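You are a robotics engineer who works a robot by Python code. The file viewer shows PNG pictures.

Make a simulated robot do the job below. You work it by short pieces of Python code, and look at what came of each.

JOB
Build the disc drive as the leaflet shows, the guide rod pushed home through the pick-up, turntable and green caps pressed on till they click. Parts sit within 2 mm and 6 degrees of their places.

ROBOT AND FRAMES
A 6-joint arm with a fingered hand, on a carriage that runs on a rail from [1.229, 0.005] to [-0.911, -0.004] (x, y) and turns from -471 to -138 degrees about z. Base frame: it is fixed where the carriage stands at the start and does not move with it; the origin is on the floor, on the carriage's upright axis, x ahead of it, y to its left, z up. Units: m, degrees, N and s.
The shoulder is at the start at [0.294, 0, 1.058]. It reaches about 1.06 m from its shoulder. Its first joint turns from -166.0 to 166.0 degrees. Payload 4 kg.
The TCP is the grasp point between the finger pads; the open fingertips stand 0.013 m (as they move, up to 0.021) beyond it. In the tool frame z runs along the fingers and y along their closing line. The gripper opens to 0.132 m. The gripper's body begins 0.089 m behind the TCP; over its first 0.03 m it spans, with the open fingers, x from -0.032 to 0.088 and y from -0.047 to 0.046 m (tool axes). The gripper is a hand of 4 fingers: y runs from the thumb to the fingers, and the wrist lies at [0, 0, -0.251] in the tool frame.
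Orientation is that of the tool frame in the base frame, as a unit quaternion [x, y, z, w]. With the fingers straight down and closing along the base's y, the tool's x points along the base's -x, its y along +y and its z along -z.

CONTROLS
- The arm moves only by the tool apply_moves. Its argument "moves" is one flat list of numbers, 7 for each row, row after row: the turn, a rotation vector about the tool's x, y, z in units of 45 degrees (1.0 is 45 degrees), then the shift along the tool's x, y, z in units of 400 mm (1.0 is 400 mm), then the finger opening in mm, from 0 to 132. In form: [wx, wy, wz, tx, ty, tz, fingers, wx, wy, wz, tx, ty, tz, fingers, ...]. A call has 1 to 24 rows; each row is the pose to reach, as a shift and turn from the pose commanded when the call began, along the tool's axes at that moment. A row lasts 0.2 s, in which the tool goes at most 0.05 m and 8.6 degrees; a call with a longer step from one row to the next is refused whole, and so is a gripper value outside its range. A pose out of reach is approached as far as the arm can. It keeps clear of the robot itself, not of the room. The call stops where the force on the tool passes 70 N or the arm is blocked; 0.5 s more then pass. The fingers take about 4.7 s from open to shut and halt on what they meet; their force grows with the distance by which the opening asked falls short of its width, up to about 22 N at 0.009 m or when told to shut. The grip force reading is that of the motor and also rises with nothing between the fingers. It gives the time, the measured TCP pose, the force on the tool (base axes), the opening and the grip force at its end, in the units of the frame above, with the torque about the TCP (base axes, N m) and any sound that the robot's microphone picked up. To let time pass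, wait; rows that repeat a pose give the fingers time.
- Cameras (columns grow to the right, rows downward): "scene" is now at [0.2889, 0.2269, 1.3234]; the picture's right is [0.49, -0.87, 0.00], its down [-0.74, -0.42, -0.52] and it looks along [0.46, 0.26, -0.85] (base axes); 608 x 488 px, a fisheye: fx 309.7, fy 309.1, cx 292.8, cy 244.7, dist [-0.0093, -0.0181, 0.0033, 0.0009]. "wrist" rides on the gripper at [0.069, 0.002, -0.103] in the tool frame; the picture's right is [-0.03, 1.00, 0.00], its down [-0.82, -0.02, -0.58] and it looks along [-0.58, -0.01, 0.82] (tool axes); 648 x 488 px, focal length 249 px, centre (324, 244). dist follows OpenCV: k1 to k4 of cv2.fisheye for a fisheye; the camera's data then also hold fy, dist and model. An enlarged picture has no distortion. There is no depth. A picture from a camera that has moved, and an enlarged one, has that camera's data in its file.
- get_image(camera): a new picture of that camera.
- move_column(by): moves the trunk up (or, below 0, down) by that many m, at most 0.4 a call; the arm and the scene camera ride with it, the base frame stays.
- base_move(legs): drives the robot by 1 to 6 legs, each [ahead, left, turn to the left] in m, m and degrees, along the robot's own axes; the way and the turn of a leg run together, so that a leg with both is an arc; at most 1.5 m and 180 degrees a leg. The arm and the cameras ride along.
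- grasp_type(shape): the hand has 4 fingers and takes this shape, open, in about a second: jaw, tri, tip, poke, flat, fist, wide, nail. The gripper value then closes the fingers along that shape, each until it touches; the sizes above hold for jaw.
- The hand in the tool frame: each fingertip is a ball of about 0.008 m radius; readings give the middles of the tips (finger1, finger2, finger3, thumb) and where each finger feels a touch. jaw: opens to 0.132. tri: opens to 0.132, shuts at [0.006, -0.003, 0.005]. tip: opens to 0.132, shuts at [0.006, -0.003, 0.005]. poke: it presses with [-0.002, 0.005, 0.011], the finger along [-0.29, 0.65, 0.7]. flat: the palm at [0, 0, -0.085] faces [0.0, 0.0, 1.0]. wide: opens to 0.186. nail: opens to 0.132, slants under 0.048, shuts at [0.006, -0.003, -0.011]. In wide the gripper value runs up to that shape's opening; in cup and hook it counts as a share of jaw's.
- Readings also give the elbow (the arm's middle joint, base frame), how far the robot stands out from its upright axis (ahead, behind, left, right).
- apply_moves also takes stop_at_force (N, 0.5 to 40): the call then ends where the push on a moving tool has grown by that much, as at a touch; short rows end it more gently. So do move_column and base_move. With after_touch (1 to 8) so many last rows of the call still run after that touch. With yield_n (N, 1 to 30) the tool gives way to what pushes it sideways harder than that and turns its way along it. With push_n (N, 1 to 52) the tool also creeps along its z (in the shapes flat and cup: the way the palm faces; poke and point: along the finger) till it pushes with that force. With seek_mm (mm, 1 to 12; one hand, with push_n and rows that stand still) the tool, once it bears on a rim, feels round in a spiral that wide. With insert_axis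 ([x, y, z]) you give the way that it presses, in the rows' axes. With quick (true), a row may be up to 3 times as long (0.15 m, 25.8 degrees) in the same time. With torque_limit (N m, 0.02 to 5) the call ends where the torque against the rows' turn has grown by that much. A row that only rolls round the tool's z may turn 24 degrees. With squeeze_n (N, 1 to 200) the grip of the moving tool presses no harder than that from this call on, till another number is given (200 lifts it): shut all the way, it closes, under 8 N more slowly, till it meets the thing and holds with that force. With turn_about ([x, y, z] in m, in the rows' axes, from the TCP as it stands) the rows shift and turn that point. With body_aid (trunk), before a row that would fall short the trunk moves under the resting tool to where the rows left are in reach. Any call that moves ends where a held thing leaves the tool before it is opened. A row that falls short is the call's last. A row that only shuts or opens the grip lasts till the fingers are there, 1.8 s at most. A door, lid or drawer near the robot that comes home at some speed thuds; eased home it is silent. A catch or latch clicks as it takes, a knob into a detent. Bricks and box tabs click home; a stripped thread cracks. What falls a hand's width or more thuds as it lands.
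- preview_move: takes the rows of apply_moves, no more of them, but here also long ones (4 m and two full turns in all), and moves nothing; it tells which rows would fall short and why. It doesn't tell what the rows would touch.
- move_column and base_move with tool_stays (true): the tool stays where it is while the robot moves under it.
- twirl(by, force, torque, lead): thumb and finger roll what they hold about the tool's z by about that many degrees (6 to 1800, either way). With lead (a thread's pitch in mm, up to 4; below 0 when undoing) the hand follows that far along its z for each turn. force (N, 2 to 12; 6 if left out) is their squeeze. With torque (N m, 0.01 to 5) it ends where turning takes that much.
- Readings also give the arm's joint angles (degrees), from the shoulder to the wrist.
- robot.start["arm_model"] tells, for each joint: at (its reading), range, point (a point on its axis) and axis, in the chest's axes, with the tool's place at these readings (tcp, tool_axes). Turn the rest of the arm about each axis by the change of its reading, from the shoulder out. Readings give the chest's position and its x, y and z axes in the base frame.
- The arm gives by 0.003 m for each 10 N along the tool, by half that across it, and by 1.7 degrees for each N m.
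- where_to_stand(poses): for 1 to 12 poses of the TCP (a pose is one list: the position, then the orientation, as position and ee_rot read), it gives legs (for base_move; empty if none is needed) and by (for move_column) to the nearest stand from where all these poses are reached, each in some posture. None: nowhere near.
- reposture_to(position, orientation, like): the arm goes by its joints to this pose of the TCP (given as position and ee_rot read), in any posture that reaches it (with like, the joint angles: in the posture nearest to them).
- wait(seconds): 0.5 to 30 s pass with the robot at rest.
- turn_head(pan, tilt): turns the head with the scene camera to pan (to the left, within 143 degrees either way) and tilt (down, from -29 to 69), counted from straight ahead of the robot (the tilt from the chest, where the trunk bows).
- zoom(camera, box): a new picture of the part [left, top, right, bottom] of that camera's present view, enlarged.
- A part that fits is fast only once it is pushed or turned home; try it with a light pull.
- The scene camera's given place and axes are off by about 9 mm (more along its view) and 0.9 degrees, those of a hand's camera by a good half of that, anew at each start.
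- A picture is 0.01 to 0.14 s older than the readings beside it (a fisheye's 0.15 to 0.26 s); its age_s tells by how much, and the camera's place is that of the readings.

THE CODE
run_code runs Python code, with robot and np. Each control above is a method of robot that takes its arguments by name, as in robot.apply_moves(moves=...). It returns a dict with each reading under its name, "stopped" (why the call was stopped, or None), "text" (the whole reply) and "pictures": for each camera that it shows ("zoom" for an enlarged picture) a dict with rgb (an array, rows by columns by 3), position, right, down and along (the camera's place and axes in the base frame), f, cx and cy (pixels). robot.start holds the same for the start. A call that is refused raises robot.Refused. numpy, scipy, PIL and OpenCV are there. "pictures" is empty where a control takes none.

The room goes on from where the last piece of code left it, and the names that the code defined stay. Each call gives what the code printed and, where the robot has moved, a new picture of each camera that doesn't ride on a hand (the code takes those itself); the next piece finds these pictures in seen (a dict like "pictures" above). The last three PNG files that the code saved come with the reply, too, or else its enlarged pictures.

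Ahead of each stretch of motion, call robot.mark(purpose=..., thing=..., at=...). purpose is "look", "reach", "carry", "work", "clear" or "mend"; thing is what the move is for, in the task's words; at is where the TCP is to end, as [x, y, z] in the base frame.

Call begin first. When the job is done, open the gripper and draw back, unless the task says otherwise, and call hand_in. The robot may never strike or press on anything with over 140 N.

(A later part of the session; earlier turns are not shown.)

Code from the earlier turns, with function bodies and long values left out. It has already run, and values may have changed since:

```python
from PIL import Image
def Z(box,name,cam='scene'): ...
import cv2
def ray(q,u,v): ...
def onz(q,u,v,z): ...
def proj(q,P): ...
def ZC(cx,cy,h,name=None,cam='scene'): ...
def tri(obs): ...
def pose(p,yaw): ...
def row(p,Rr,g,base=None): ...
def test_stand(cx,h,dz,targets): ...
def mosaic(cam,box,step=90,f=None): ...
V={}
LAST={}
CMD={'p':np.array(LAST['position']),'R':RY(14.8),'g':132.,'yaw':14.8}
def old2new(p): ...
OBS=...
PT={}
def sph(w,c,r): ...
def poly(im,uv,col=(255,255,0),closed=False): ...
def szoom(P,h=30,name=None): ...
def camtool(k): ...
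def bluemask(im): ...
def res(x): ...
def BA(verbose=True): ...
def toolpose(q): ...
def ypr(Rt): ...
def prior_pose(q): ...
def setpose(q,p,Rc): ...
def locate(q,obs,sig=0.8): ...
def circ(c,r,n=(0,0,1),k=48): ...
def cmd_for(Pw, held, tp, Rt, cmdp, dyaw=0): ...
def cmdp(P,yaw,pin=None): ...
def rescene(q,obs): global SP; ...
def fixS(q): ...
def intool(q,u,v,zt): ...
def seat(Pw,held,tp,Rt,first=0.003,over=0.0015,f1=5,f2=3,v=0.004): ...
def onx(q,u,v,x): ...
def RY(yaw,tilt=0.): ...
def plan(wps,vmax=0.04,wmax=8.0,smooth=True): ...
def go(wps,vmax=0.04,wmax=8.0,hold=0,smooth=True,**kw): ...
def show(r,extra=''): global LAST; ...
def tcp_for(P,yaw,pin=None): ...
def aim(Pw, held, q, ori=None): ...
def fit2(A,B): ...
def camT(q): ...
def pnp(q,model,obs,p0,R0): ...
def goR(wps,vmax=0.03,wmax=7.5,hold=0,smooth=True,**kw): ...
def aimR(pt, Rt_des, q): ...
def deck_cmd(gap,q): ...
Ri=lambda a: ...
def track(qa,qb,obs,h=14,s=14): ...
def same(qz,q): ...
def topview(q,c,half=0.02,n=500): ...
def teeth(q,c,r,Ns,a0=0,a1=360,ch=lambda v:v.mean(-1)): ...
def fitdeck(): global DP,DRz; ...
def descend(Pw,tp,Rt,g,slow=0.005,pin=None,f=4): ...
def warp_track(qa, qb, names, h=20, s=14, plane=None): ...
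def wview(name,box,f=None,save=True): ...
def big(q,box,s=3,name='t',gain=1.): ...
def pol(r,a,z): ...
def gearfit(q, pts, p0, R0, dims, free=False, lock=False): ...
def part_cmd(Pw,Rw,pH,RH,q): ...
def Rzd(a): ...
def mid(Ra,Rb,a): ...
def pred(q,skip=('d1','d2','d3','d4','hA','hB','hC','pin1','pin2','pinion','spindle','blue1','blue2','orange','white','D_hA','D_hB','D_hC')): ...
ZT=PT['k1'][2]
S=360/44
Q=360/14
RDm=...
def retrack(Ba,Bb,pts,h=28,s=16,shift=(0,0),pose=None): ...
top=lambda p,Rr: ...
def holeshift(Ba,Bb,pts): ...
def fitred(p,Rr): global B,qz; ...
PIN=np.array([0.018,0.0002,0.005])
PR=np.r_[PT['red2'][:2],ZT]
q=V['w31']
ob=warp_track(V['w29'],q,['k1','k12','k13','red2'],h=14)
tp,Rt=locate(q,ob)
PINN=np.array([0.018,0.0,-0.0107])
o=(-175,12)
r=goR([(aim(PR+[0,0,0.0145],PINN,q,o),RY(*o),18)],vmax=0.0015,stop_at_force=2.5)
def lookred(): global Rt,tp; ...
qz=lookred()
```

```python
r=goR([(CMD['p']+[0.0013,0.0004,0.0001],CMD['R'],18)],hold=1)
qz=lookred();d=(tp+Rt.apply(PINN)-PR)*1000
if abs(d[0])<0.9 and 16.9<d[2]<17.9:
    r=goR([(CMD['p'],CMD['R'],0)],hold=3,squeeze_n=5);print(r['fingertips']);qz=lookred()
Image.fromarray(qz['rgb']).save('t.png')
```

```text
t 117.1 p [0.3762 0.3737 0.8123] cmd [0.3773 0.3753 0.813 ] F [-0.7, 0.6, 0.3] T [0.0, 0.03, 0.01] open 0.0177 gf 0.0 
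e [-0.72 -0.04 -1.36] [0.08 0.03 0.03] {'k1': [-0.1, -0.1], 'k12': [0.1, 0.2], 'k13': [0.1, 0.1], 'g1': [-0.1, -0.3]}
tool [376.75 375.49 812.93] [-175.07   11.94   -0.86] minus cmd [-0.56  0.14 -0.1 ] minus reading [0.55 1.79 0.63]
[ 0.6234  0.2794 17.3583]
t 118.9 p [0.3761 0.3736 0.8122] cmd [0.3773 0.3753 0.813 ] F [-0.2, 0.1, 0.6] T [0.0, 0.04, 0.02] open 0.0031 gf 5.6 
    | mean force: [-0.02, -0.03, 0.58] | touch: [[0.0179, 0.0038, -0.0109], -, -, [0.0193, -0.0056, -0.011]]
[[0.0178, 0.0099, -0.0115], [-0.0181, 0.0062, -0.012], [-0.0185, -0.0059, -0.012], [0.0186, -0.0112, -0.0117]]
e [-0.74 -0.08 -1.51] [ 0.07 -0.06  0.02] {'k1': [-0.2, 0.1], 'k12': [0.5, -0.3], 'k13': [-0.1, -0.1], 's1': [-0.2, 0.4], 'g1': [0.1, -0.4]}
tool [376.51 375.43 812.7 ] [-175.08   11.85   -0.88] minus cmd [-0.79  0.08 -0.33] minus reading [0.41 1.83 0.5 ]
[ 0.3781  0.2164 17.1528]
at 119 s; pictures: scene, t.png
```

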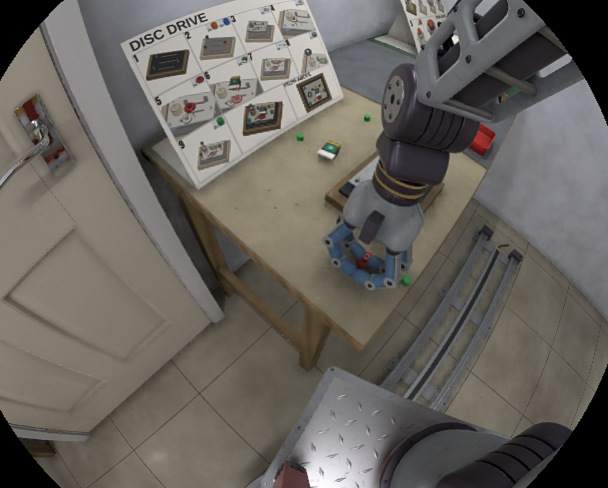

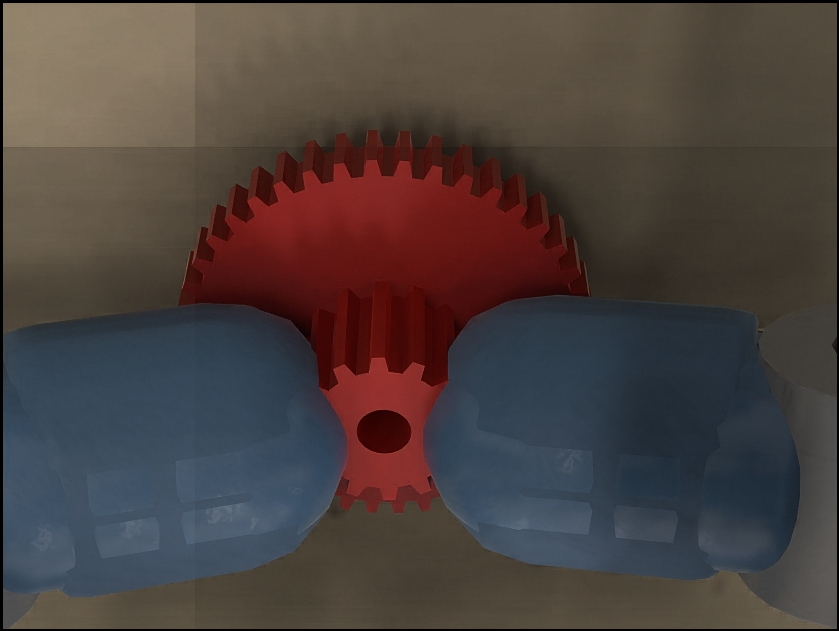

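```python
r=goR([(CMD['p']+[0,0,-0.0022],CMD['R'],0)],vmax=0.0006,hold=3)
print(r['fingertips']);qz=lookred()
Image.fromarray(qz['rgb']).save('t.png')
```

```text
t 120.4 p [0.378  0.3751 0.8121] cmd [0.3773 0.3753 0.8108] F [-0.9, -0.1, 4.4] T [-0.06, -0.13, 0.0] open 0.0035 gf 5.0 
    | mean force: [-0.6, -0.1, 5.09] | touch: [[0.0203, 0.0054, -0.0088], -, -, [0.0206, -0.0052, -0.0102]]
[[0.0178, 0.0099, -0.0115], [-0.0181, 0.0062, -0.012], [-0.0185, -0.0059, -0.012], [0.0186, -0.0112, -0.0117]]
e [-1.49 -0.43  0.17] [0.07 0.01 0.03] {'k1': [-0.1, -0.1], 'k12': [0.1, -0.0], 'k13': [0.1, 0.4], 'g1': [-0.1, -0.1]}
tool [376.78 375.48 811.85] [-175.08   11.65   -0.81] minus cmd [-0.53  0.13  1.02] minus reading [-1.22  0.38 -0.25]
[ 0.6199  0.2599 16.378 ]
at 120 s; pictures: scene, t.png
```

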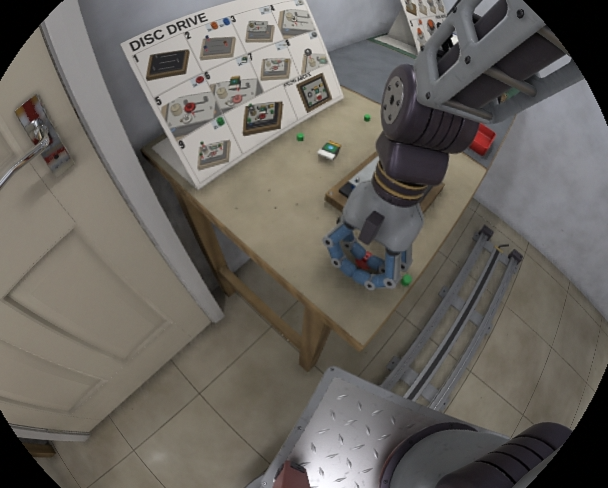

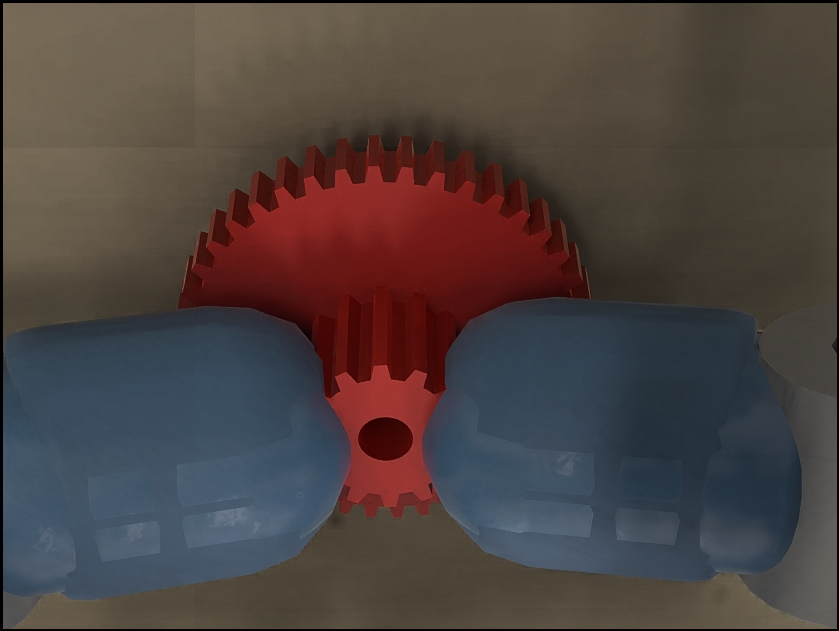

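```python
c=CMD['p'].copy()
r=goR([(c+[0,0,0.010],CMD['R'],0)],vmax=0.003,hold=4,squeeze_n=3.5)
print(r['fingertips']);qz=lookred()
Image.fromarray(qz['rgb']).save('t.png')
```

```text
t 122.1 p [0.377  0.3737 0.8206] cmd [0.3773 0.3753 0.8208] F [1.0, -1.1, -0.1] T [0.02, -0.01, 0.02] open 0.0027 gf 3.6 
    | mean force: [0.03, -0.03, -0.19] | touch: [[0.018, 0.0033, -0.0111], -, -, [0.0186, -0.0043, -0.0099]]
[[0.0178, 0.0099, -0.0115], [-0.0182, 0.0062, -0.0126], [-0.0185, -0.0059, -0.012], [0.0186, -0.0112, -0.0117]]
e [-0.71  0.51 -1.71] [ 0.04 -0.21  0.17] {'k1': [-0.6, -0.8], 'k12': [0.2, 0.1], 's1': [-0.5, 1.8], 'g1': [1.2, -2.0]}
tool [376.6  375.19 819.82] [-174.94   11.73   -0.89] minus cmd [-0.7  -0.15 -1.01] minus reading [-0.4   1.49 -0.78]
[ 0.4508  0.0267 24.3214]
at 122 s; pictures: scene, t.png
```

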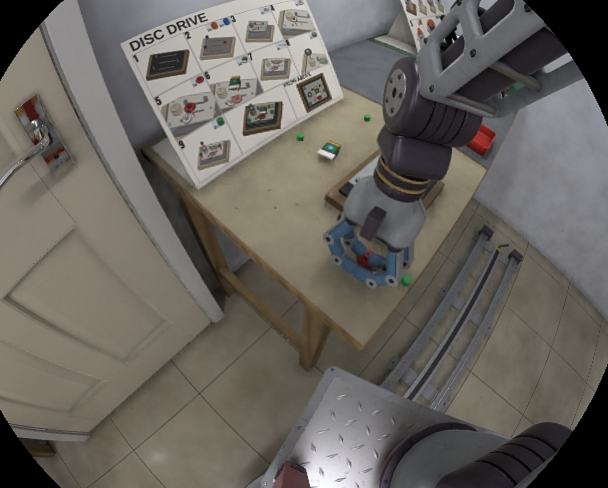

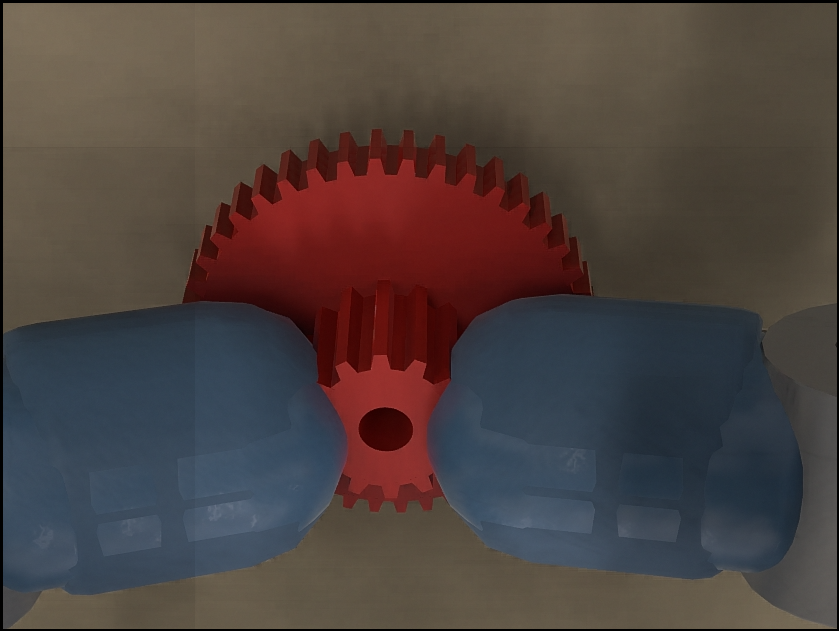

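```python
qa=qz
show(robot.wait(seconds=2))
qz=lookred()
print(track(qa,qz,dict(hole=(386,429),tooth=(377,160),tooth2=(240,214),tooth3=(526,210),pin=(380,355)),h=22,s=10))
B=big(qz,[170,110,610,530],2.5,gain=1.8)
Pw=onz(V['w24'],991,987,DP[2]+0.0141);print((Pw-PT['D_pin1'])*1000,teeth(V['w24'],Pw,0.0055,[14]),teeth(V['w24'],Pw-[0,0,0.010],0.0119,[36]))
```

```text
t 124.1 p [0.377  0.3736 0.8206] cmd [0.3773 0.3753 0.8208] F [0.1, -0.4, -0.4] T [0.01, -0.03, -0.01] open 0.0027 gf 3.3 
    | mean force: [0.26, 0.0, -0.01] | touch: [[0.0181, 0.0039, -0.0098], -, -, [0.0181, -0.0041, -0.0101]]
e [-0.75  0.54 -1.71] [ 0.01 -0.2   0.17] {'k1': [-0.5, -0.7], 'k12': [0.2, 0.2], 'k13': [-0.1, -0.2], 's1': [-0.5, 1.7], 'g1': [1.3, -1.7]}
tool [376.57 375.22 819.73] [-174.94   11.73   -0.92] minus cmd [-0.74 -0.12 -1.1 ] minus reading [-0.43  1.62 -0.87]
[ 0.4121  0.0593 24.2225]
{'hole': (386.015380859375, 428.5675964355469), 'tooth': (377.82421875, 159.9515380859375), 'tooth2': (241.2477569580078, 213.62127685546875), 'tooth3': (526.8961791992188, 210.1388702392578), 'pin': (379.8747253417969, 354.4186706542969)}
[-0.0619  0.4107 -0.3981] (14, np.float64(-5.89), np.float64(12.3)) (36, np.float64(-4.49), np.float64(15.7))
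at 124 s; pictures: scene, t.png
```

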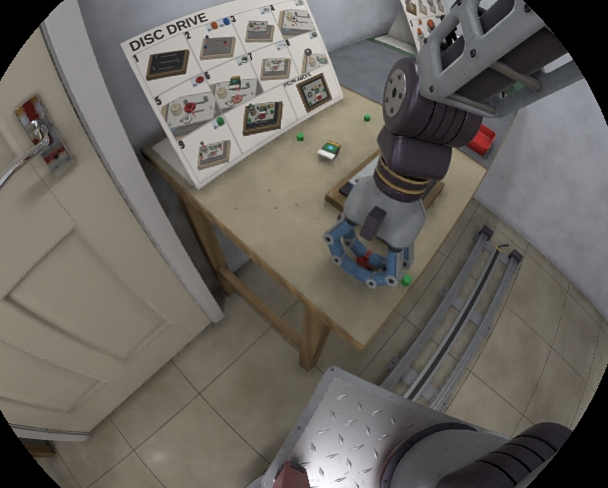

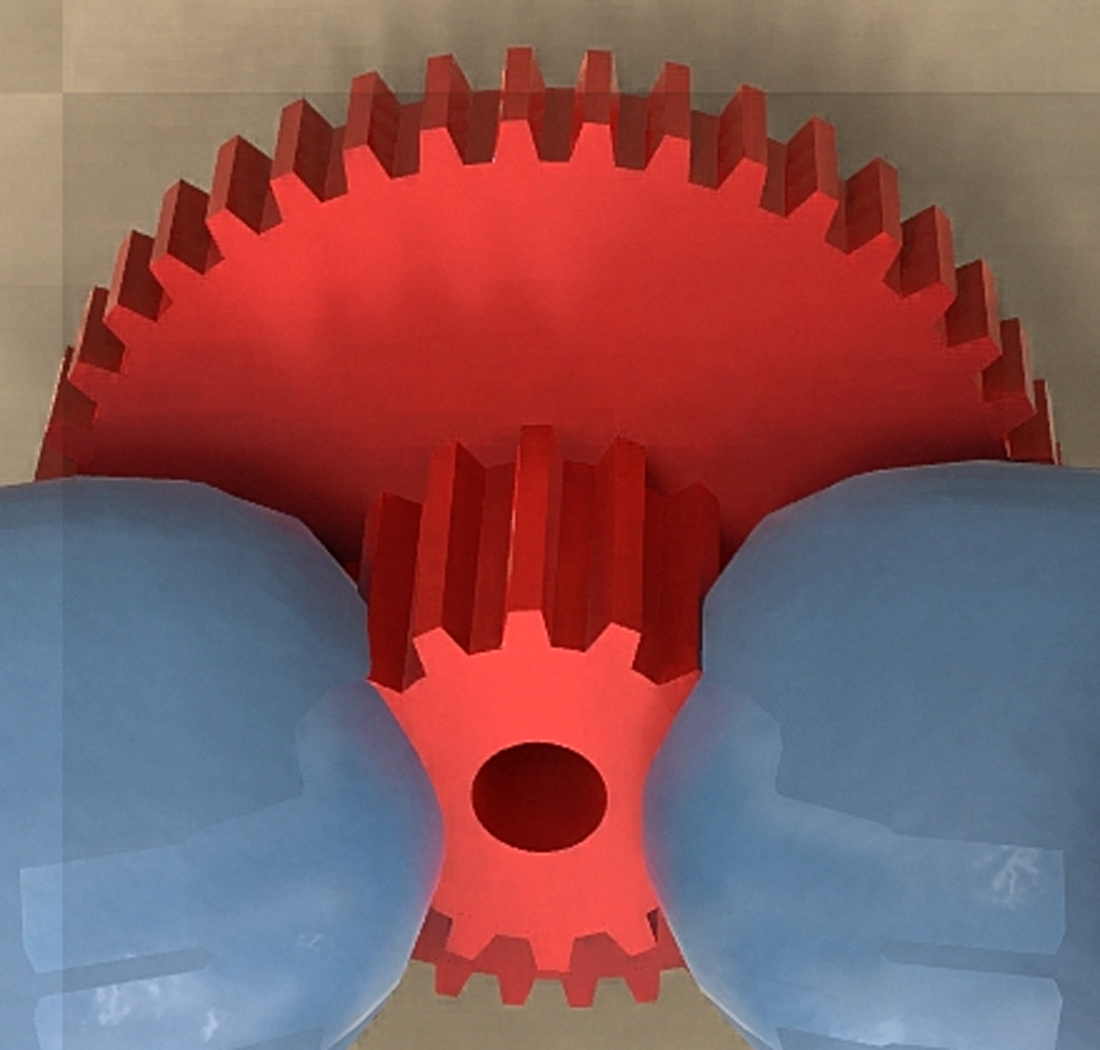

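```python
p32=[('wt',k*S,uv) for k,uv in [(0,(515,121)),(-1,(596,124)),(-2,(677,139)),(-3,(754,162)),(-4,(828,195)),(-5,(892,241)),(-6,(949,293)),(1,(434,128)),(2,(355,147)),(3,(281,176)),(4,(215,214)),(5,(157,262)),(6,(109,315)),(22,(580,1006)),(21,(513,1004)),(23,(646,1001)),(20,(447,994))]]
p32+=[('wb',k*S,uv) for k,uv in [(0,(519,47)),(-1,(598,50)),(-2,(677,63)),(-3,(752,87)),(1,(440,55)),(2,(363,73)),(3,(291,102)),(-4,(824,122))]]
p32+=[('pt',k*Q,uv) for k,uv in [(0,(524,610)),(1,(428,632)),(-1,(626,627)),(7,(553,970)),(8,(637,950)),(6,(466,956))]]+[('pb',0,(536,424)),('h',0,(539.5,797))]
B32=B
pG,RG,_=gearfit(camT(B),p32,PINN+[0.004,0,0.017],Rt.inv()*Rzd(7),RDm);print(top(pG,RG)*1000,(Rt*RG).as_euler('ZYX',degrees=True))
def fitgear(p,Rr,Bref,pref,dims,box,crop,s_,gain):
    global B,qz
    qz=wview('wz',box,save=False);B=big(qz,crop,s_,gain=gain,name=None)
    w=camT(B);rw,rp,h0,hw,H,da=dims
    M=np.array([{'wt':pol(rw,a,hw),'wb':pol(rw,a,h0),'pt':pol(rp,a,H),'pb':pol(rp,a,hw),'h':pol(0,0,H)}[k] for k,a,_ in pref])
    sh=holeshift(Bref,B,pref);uv=proj(w,p+Rr.apply(M));uv+=np.array(pref[-1][2])+sh-uv[-1]
    for s in (26,8):
        pts=sum([retrack(Bref,B,[pt],shift=u-np.array(pt[2]),s=s) for pt,u in zip(pref,uv)],[])
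        p,Rr,_=gearfit(w,pts,p,Rr,dims);uv=proj(w,p+Rr.apply(M))
    print(len(pts),'points');return p,Rr
pe,Re=part_cmd(PT['D_pin2']+[0,0,0.004],Rzd(5.3),pG,RG,V['w32'])
robot.mark(purpose='carry',thing='red gear',at=list(map(float,pe-[0,0,0.018])))
c=CMD['p'].copy();Rc=CMD['R']
r=goR([(c+[0.003,0,0.022],Rc,0),(np.r_[0.43,0.378,pe[2]+0.012],mid(Rc,Re,0.5),0),(pe+[-0.015,-0.003,0.012],Re,0),(pe,Re,0)],vmax=0.014,hold=2)
q=wview('w33',[60,0,600,300],f=747.);pred(q)
pG1,RG1=pG,RG
pG,RG=fitgear(pG,RG,B32,p32,RDm,[250,135,390,240],[170,110,610,530],2.5,1.8);print((pG-pG1)*1000,(RG1.inv()*RG).as_rotvec(degrees=True))
hs=szoom(PT['D_pin2'],20,'hs')
```

```text
rms 1.6368148072313418 sd [0.0432 0.028  0.0817 0.128  0.0993 0.0519]
[ 19.5496  -0.3626 -11.603 ] [ 6.2427  1.6267 -0.884 ]
t 127.6 p [0.5304 0.3979 0.8749] cmd [0.5307 0.3963 0.8743] F [0.5, 0.5, 0.3] T [0.0, -0.01, 0.03] open 0.0027 gf 3.6 
    | mean force: [0.48, 0.15, -0.4] | touch: [[0.0183, 0.0045, -0.0103], -, -, [0.0193, -0.0055, -0.0115]]
{'g1': (1017, 832), 'k1': (625, 796), 'k6': (801, 864), 'k8': (250, 620), 'postA': (805, 773), 'postB': (456, 759), 'postC': (643, 154), 'red': (834, 869), 's1': (885, 767), 's2': (429, 749), 'r3a': (463, 635), 'r3b': (340, 256), 'D_d1': (838, 778), 'D_d2': (435, 762), 'D_d3': (111, 19), 'D_d4': (945, 81), 'D_spindle': (608, 779), 'D_pin1': (794, 633), 'D_pin2': (775, 533), 'D_pinion': (790, 664), 'k12': (805, 778), 'k13': (702, 797), 'k9': (1012, 429), 'red2': (818, 873)}
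rms 1.4626346016348977 sd [0.0472 0.0611 0.115  0.2138 0.2165 0.1275]
rms 1.429938391466687 sd [0.0452 0.0589 0.1123 0.2056 0.2086 0.1233]
26 points
[-0.0192 -0.0867  0.0972] [ 0.1521 -0.0923 -0.3781]
at 128 s; pictures: scene, w33.png, hs.png
```

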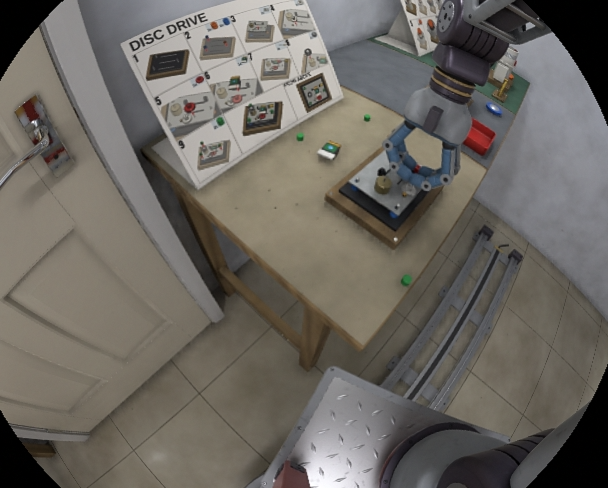

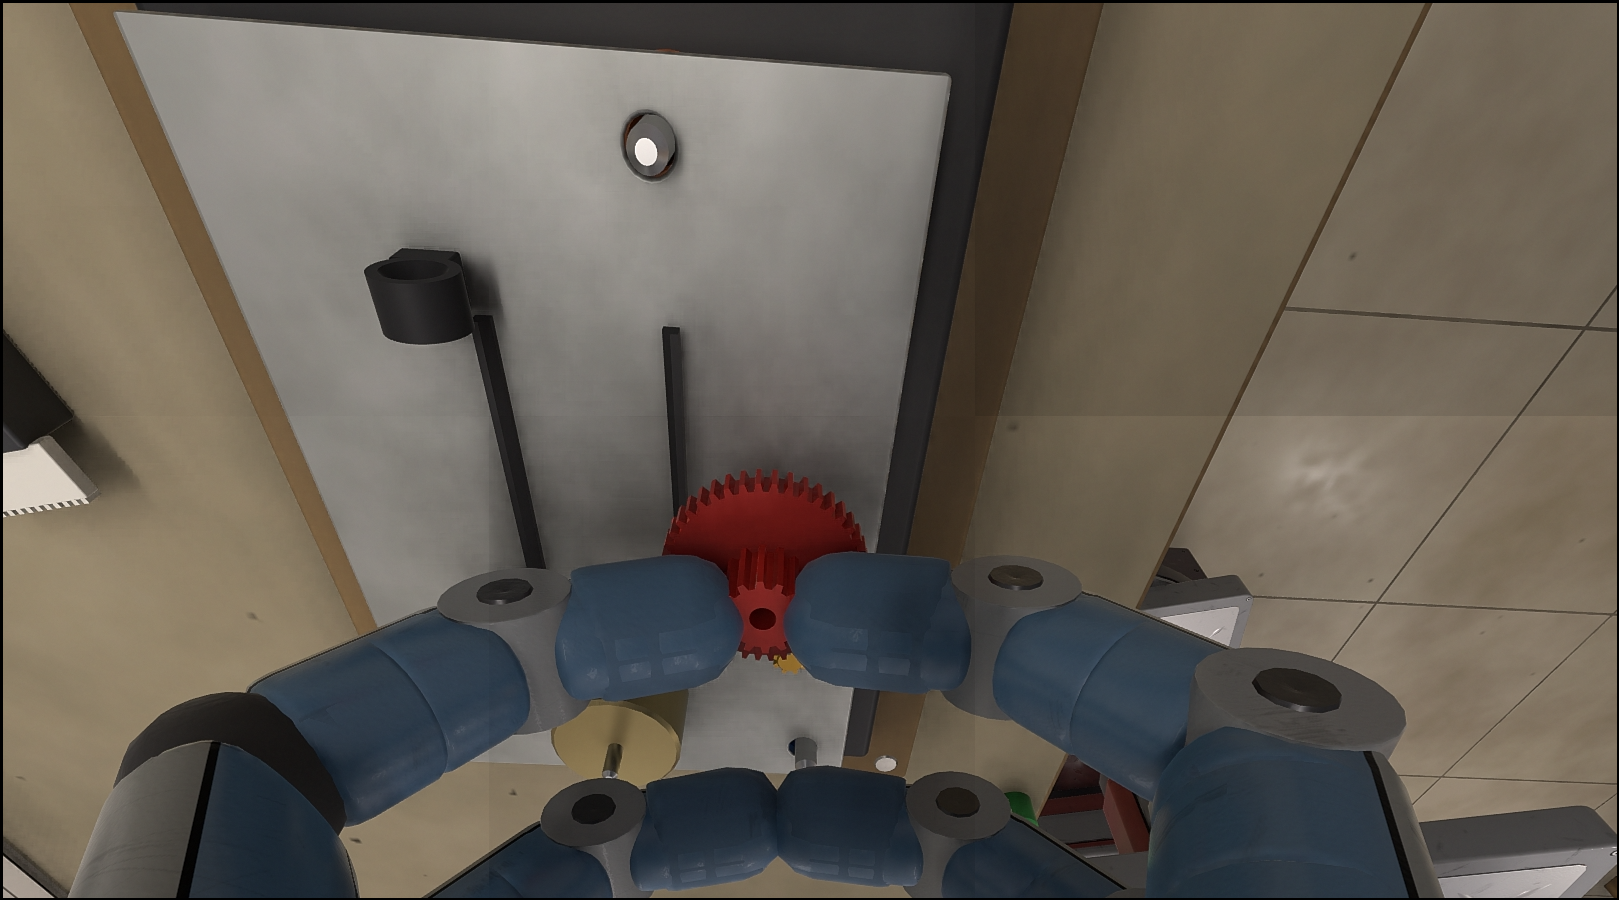

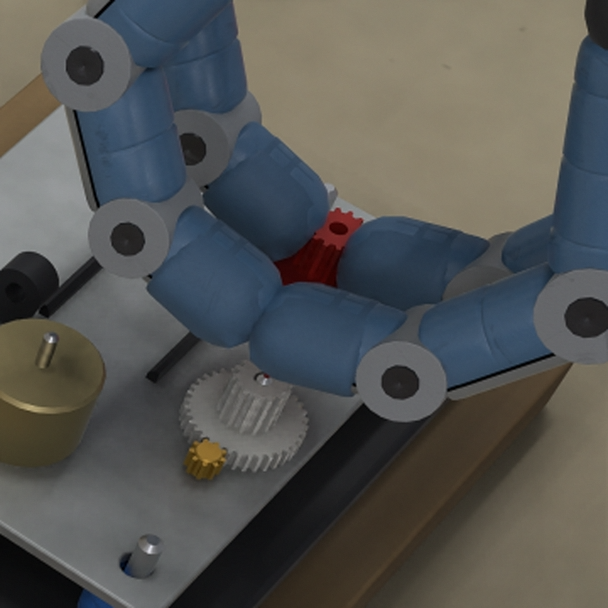

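```python
OBS['w33']=dict(postC=(646,152),s1=(886,765.5),k8=(252,617),k9=(1013.5,427))
tp,Rt=locate(V['w33'],OBS['w33'])
print('bottom rel pin',(tp+Rt.apply(pG)-PT['D_pin2'])*1000,(Rt*RG).as_euler('ZYX',degrees=True))
P,e=tri([(V['w33'],762.5,618.5),(hs,339.5,228.5)]);print('top by two views',(P-PT['D_pin2'])*1000,e,'by fit',(tp+Rt.apply(top(pG,RG))-PT['D_pin2'])*1000)
print(proj(hs,np.array([PT[n] for n in ['postA','D_pin1','D_spindle','D_pinion']])),proj(V['w33'],np.array([PT[n] for n in ['D_d3','D_d4','D_hC']])))
```

```text
e [-0.18  0.21  0.47] [0.05 0.1  0.06] {'postC': [-0.0, -0.3], 's1': [0.1, -0.4], 'k8': [0.1, 0.3], 'k9': [-0.1, 0.6]}
tool [530.58 397.65 874.96] [-175.65   10.75    0.09] minus cmd [-0.11  1.39  0.67] minus reading [ 0.18 -0.25  0.06]
bottom rel pin [0.479  1.6672 5.4821] [5.1918 0.4616 0.0246]
top by two views [ 0.8364  1.2977 23.4655] [0.4 0.4] by fit [ 0.6231  1.6726 23.3517]
[[152.0192 542.1874]
 [264.7421 380.0446]
 [ 51.835  337.8168]
 [208.1626 453.9518]] [[114.8861  15.9403]
 [948.28    79.4067]
 [649.5596 147.766 ]]
at 128 s; pictures: none, as the robot has not moved
```

```python
d=PT['D_pin2']+[0,0,0.0015]-(tp+Rt.apply(pG))
r=goR([(CMD['p']+d,CMD['R'],0)],vmax=0.002,hold=2)
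def chk():
    global tp,Rt,pG,RG
    q=wview('w34',[60,0,600,300],f=747.,save=False)
    ob=warp_track(V['w33'],q,['postC','s1','k8','k9'],h=16);tp,Rt=locate(q,ob)
    pG,RG=fitgear(pG,RG,B32,p32,RDm,[250,135,390,240],[170,110,610,530],2.5,1.8)
    e=(tp+Rt.apply(pG)-PT['D_pin2']);print('bottom rel pin',e*1000,(Rt*RG).as_euler('ZYX',degrees=True));return e
e=chk()
if np.hypot(*e[:2])<0.0007:
    r=goR([(CMD['p']-[0,0,e[2]+0.0146],CMD['R'],0)],vmax=0.0012,stop_at_force=2.5);e=chk()
hs=szoom(PT['D_pin2'],20,'hs');print(proj(hs,tp+Rt.apply(top(pG,RG))))
Image.fromarray(qz['rgb']).save('t.png')
```

```text
t 128.7 p [0.5299 0.3934 0.869 ] cmd [0.5302 0.3946 0.8703] F [-0.4, 0.3, -0.1] T [0.03, 0.01, -0.01] open 0.0027 gf 3.2 
    | mean force: [-0.37, 0.11, -0.25] | touch: [[0.0176, 0.0038, -0.0104], -, -, [0.0195, -0.0047, -0.0112]]
e [-1.29 -0.7  -0.32] [-0.06  0.02  0.05] {'k8': [0.2, 0.0], 'k9': [-0.1, 0.1]}
tool [530.49 394.72 870.66] [-175.57   10.67   -0.1 ] minus cmd [0.27 0.13 0.36] minus reading [0.59 1.32 1.66]
rms 1.5825543037631613 sd [0.0455 0.0526 0.0977 0.1916 0.1385 0.1078]
rms 1.5678360574204535 sd [0.0453 0.0527 0.0967 0.1914 0.1376 0.1075]
27 points
bottom rel pin [ 0.4128 -1.3586  1.2028] [ 5.5212  0.3671 -0.4384]
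[339.782  251.0939]
at 129 s; pictures: scene, hs.png, t.png
```

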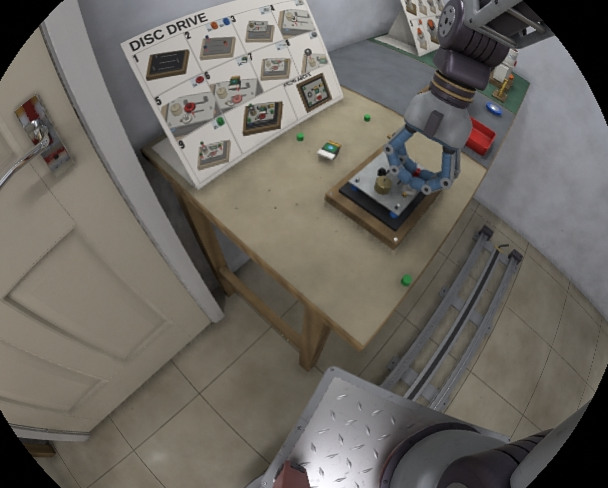

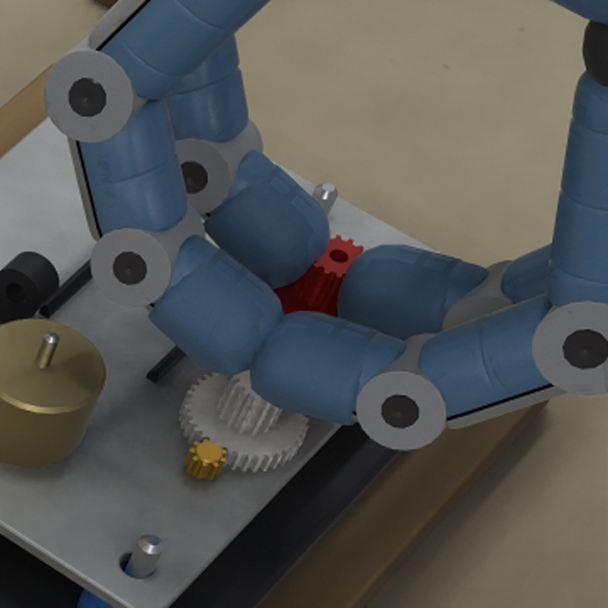

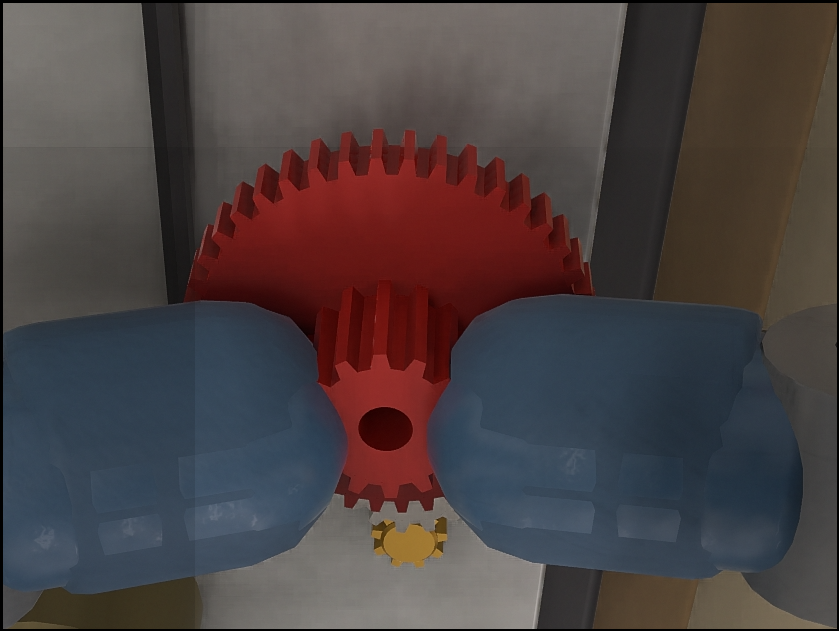

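```python
def chk():
    global tp,Rt,pG,RG
    q=wview('w34',[60,0,600,300],f=747.,save=False)
    ob=warp_track(V['w33'],q,['postC','s1','k8','k9'],h=14,s=28);tp,Rt=locate(q,ob)
    pG,RG=fitgear(pG,RG,B32,p32,RDm,[250,135,390,240],[170,110,610,530],2.5,1.8)
    e=(tp+Rt.apply(pG)-PT['D_pin2']);print('bottom rel pin',e*1000,(Rt*RG).as_euler('ZYX',degrees=True));return e
e=chk()
r=goR([(CMD['p']+[0,max(0.0004,-e[1]-0.0009),-0.0003],CMD['R'],0)],hold=2)
e=chk()
if np.hypot(*e[:2])<0.00075:
    r=goR([(CMD['p']-[0,0,e[2]+0.0146],CMD['R'],0)],vmax=0.0012,stop_at_force=2.5);e=chk()
hs=szoom(PT['D_pin2'],20,'hs');print(proj(hs,tp+Rt.apply(top(pG,RG))))
Image.fromarray(qz['rgb']).save('t.png')
```

```text
e [-1.5  -0.95 -0.71] [ 0.07  0.05 -0.03] {'postC': [0.2, 0.0], 'k8': [0.0, 0.1], 'k9': [-0.3, -0.1]}
tool [530.29 394.47 870.28] [-175.66   10.69    0.05] minus cmd [ 0.07 -0.12 -0.03] minus reading [0.39 1.07 1.28]
rms 1.5590962495454188 sd [0.0451 0.0517 0.0959 0.1877 0.1369 0.1057]
rms 1.5705290326612709 sd [0.0456 0.0516 0.0971 0.1881 0.138  0.1056]
27 points
bottom rel pin [ 0.2169 -1.6217  0.8169] [ 5.4492  0.3736 -0.309 ]
t 129.4 p [0.5296 0.3953 0.8696] cmd [0.5302 0.3953 0.87  ] F [-0.8, -0.7, -0.9] T [0.01, -0.02, 0.01] open 0.0029 gf 3.8 
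    | mean force: [-0.02, 0.19, -0.13] | touch: [[0.0185, 0.005, -0.0098], -, -, [0.0194, -0.0036, -0.0107]]
e [-0.49 -1.36  0.15] [ 0.01  0.05 -0.01] {'postC': [0.1, -0.0], 'k8': [0.0, 0.1], 'k9': [-0.0, 0.1]}
tool [530.36 395.94 870.27] [-175.66   10.65    0.08] minus cmd [0.14 0.63 0.26] minus reading [0.76 0.64 0.67]
rms 15.133237557803605 sd [ 1.9856  3.2585 16.0438  9.6557 24.8414  4.4896]
rms 0.6847562046277692 sd [0.0879 0.157  0.3187 0.4417 0.6421 0.3004]
8 points
bottom rel pin [0.0811 1.2546 0.9982] [3.403  0.8307 6.9735]
[337.6374 251.6898]
at 129 s; pictures: scene, hs.png, t.png
```

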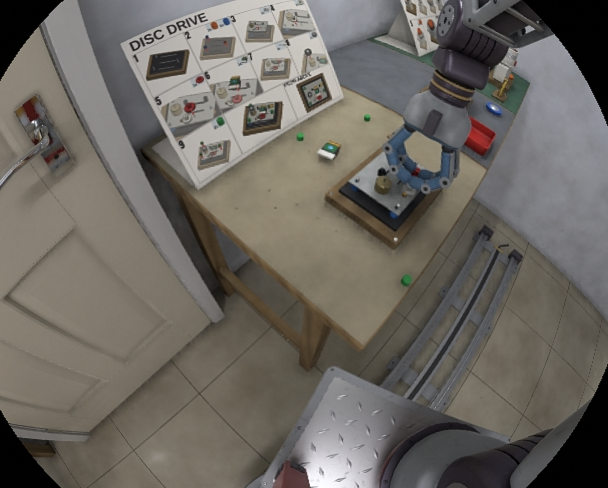

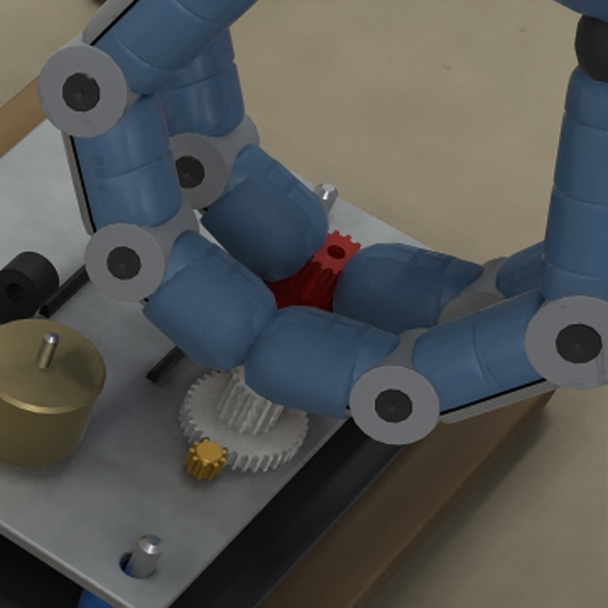

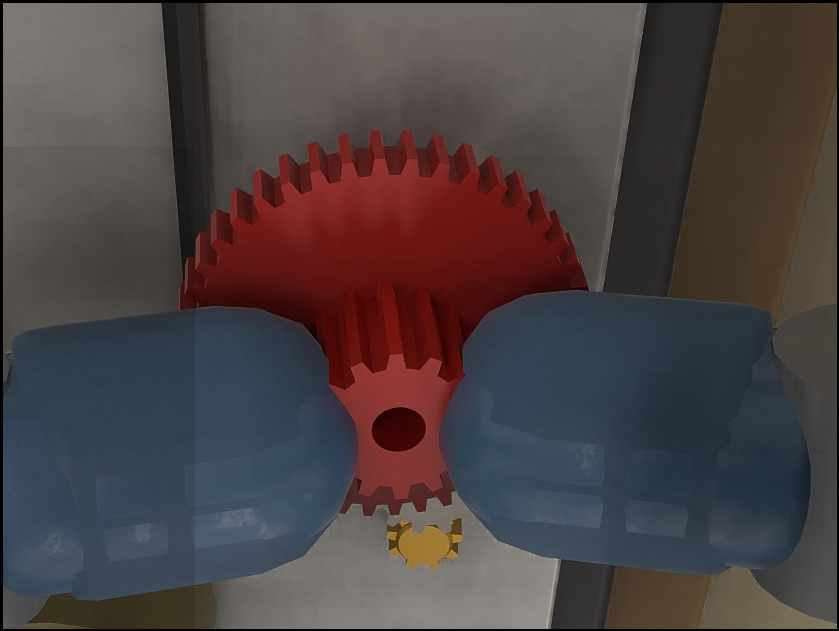

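```python
pG,RG=fitgear(pG,RG,B32,p32,RDm,[250,135,390,240],[170,110,610,530],2.5,1.8)
e=(tp+Rt.apply(pG)-PT['D_pin2']);print('bottom rel pin',e*1000,(Rt*RG).as_euler('ZYX',degrees=True))
im=B['rgb'].copy();w=camT(B);rw,rp,h0,hw,H,da=RDm
for k,a,_ in p32:
    u,v=proj(w,pG+RG.apply({'wt':pol(rw,a,hw),'wb':pol(rw,a,h0),'pt':pol(rp,a,H),'pb':pol(rp,a,hw),'h':pol(0,0,H)}[k]));cv2.circle(im,(int(round(u)),int(round(v))),3,(0,255,0),-1)
Image.fromarray(im).save('t.png');print(LAST['fingertips'])
```

```text
rms 1.1262360239956308 sd [0.038  0.0588 0.1532 0.1865 0.2105 0.1312]
rms 1.0387187993843527 sd [0.0351 0.0539 0.1411 0.1709 0.194  0.1201]
17 points
bottom rel pin [0.1561 1.0341 1.0592] [3.9337 0.7311 6.4227]
[[0.0186, 0.0113, -0.0101], [-0.0182, 0.0062, -0.0126], [-0.0185, -0.0059, -0.012], [0.0183, -0.0102, -0.0126]]
at 129 s; pictures: t.png
```

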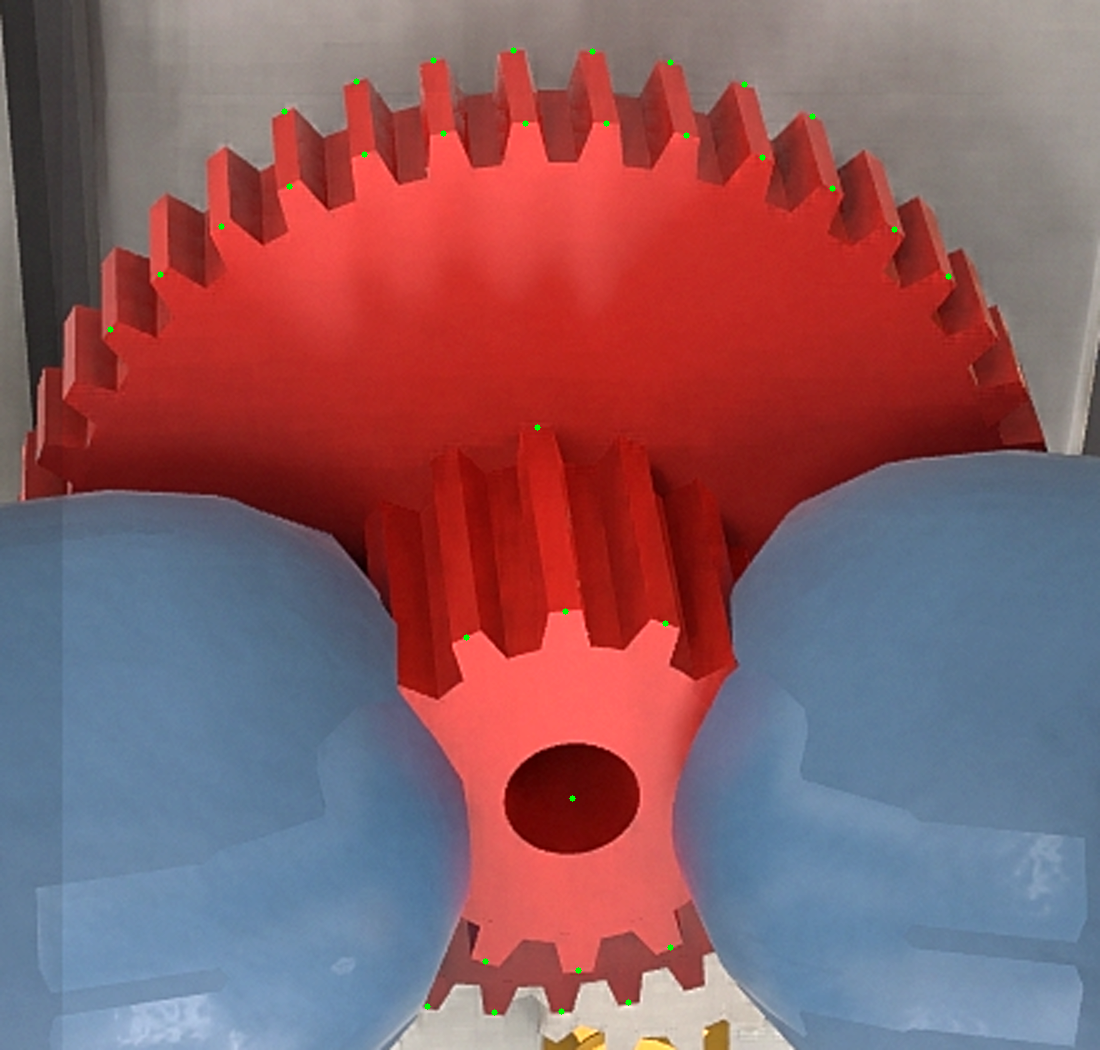

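```python
B32=B;p32=[(k,a,tuple(proj(w,pG+RG.apply({'wt':pol(rw,a,hw),'wb':pol(rw,a,h0),'pt':pol(rp,a,H),'pb':pol(rp,a,hw),'h':pol(0,0,H)}[k])).tolist())) for k,a,_ in p32]
pe,Re=part_cmd(PT['D_pin2']+[0,0,0.0012],Rzd(5.3),pG,RG,V['w34'])
r=goR([(pe,Re,0)],wmax=2.3,hold=2)
e=chk()
if np.hypot(*e[:2])<0.0008:
    r=goR([(CMD['p']-[0,0,e[2]+0.0146],CMD['R'],0)],vmax=0.0012,stop_at_force=2.5);e=chk()
hs=szoom(PT['D_pin2'],20,'hs');print(proj(hs,tp+Rt.apply(top(pG,RG))))
Image.fromarray(qz['rgb']).save('t.png')
```

```text
t 130.6 p [0.5308 0.3946 0.8691] cmd [0.5299 0.3949 0.87  ] F [0.2, -0.2, -0.3] T [-0.03, 0.0, -0.02] open 0.0029 gf 3.3 
    | mean force: [0.07, 0.21, 0.08] | touch: [[0.0185, 0.0047, -0.0097], -, -, [0.0195, -0.0056, -0.011]]
e [-1.15  1.28 -5.11] [ 0.14  2.71 -0.61] {'postC': [0.4, -0.6], 'k8': [0.3, 0.1], 'k9': [-2.0, 1.1]}
tool [529.39 396.57 864.22] [-174.77   11.83   -6.35] minus cmd [-0.52  1.71 -5.76] minus reading [-1.41  1.97 -4.88]
rms 1.0038672117875531 sd [0.0297 0.0191 0.0621 0.0816 0.0724 0.0383]
rms 0.979936285539043 sd [0.0289 0.0187 0.0604 0.0798 0.0705 0.0371]
27 points
bottom rel pin [-0.9621  1.0476 -5.9133] [ 4.8783  1.8029 -0.0012]
[314.2237 273.9112]
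at 131 s; pictures: scene, hs.png, t.png
```

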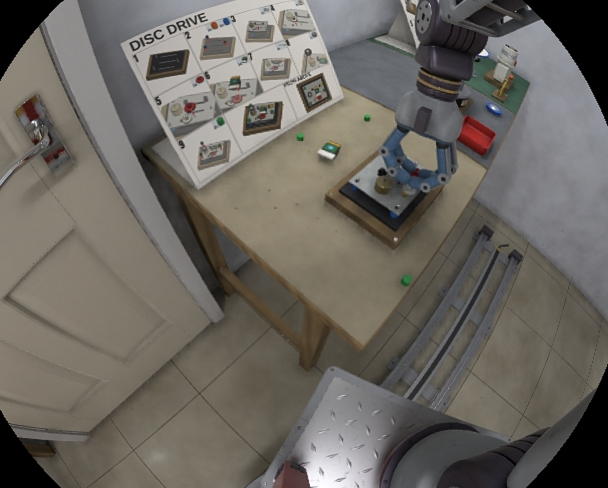

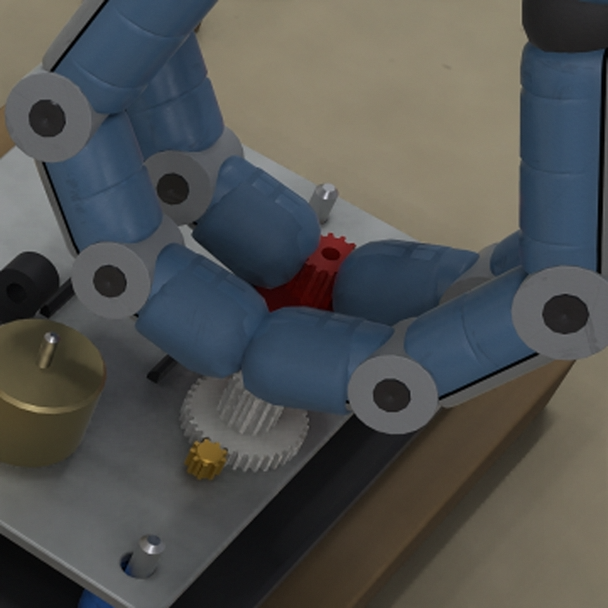

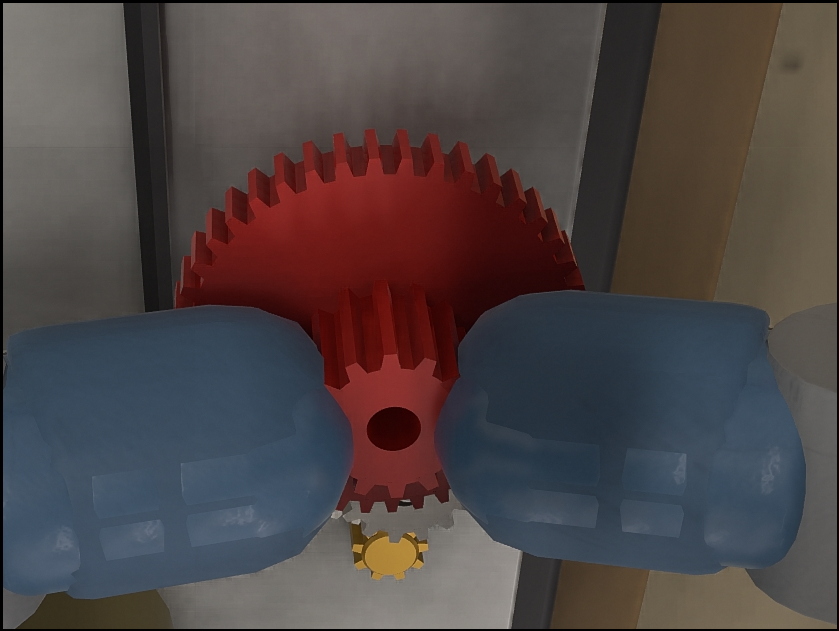

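```python
q=V['w34']
ob=warp_track(V['w33'],q,['postC','s1','k9'],h=14,s=16)
ob['D_pinion']=((390.5-qz['cx'])/2+q['cx'],(553.5-qz['cy'])/2+q['cy']);print(ob)
tp,Rt=locate(q,ob)
e=(tp+Rt.apply(pG)-PT['D_pin2']);print('bottom rel pin',e*1000,(Rt*RG).as_euler('ZYX',degrees=True))
print(proj(hs,tp+Rt.apply(top(pG,RG))))
P,er=tri([(same(qz,q),393.5,428.5),(hs,331+1.3,254+0.6)]);print((P-PT['D_pin2'])*1000,er)
Image.fromarray(q['rgb'][::2,::2]).save('t.png')
```

```text
{'postC': (613.4, 156.6), 'D_pinion': (765.158848538244, 681.1739406986715)}
e [-0.19 -0.12  0.22] [-0.   -0.    0.07] {'postC': [-0.1, 0.0], 'D_pinion': [0.2, -0.0]}
tool [530.33 395.16 869.53] [-174.4     9.06   -6.56] minus cmd [ 0.42  0.31 -0.45] minus reading [-0.47  0.56  0.43]
bottom rel pin [ 0.4439 -0.1317  0.3923] [ 5.5533 -0.884  -0.39  ]
[332.1688 252.126 ]
[-0.0796 -0.1923 17.9365] [0.1 0.1]
at 131 s; pictures: t.png
```

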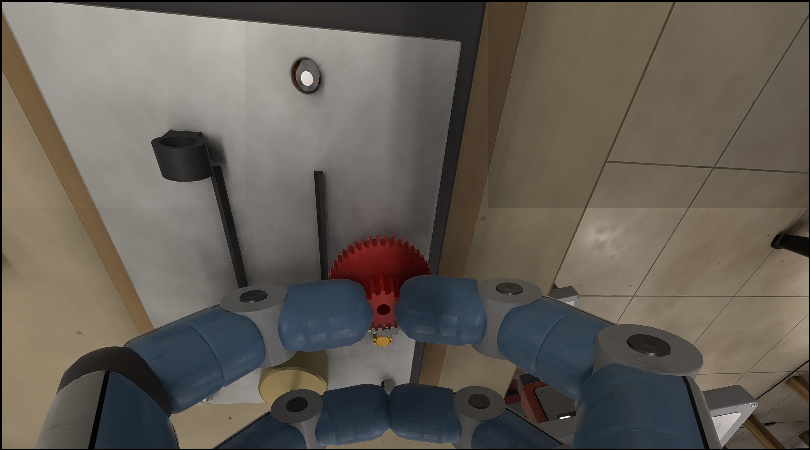

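```python
c=CMD['p'].copy()
r=goR([(c-[0,0,0.0148],CMD['R'],0)],vmax=0.0013,stop_at_force=2.5);print((CMD['p']-c)*1000)
qz=wview('wz',[250,135,390,240])
hs=szoom(PT['D_pin2'],20,'hs');print(proj(hs,PT['D_pin2']+[0,0,0.0034]))
```

```text
t 133.3 p [0.5275 0.3956 0.8553] cmd [0.5299 0.3949 0.8552] F [0.5, -0.7, 0.8] T [0.01, 0.03, -0.04] open 0.0033 gf 3.6 
    | touch: [[0.0189, 0.0039, -0.0101], -, -, [0.0189, -0.005, -0.0111]]
[  0.    0.  -14.8]
[304.7569 306.0458]
at 133 s; pictures: scene, wz.png, hs.png
```

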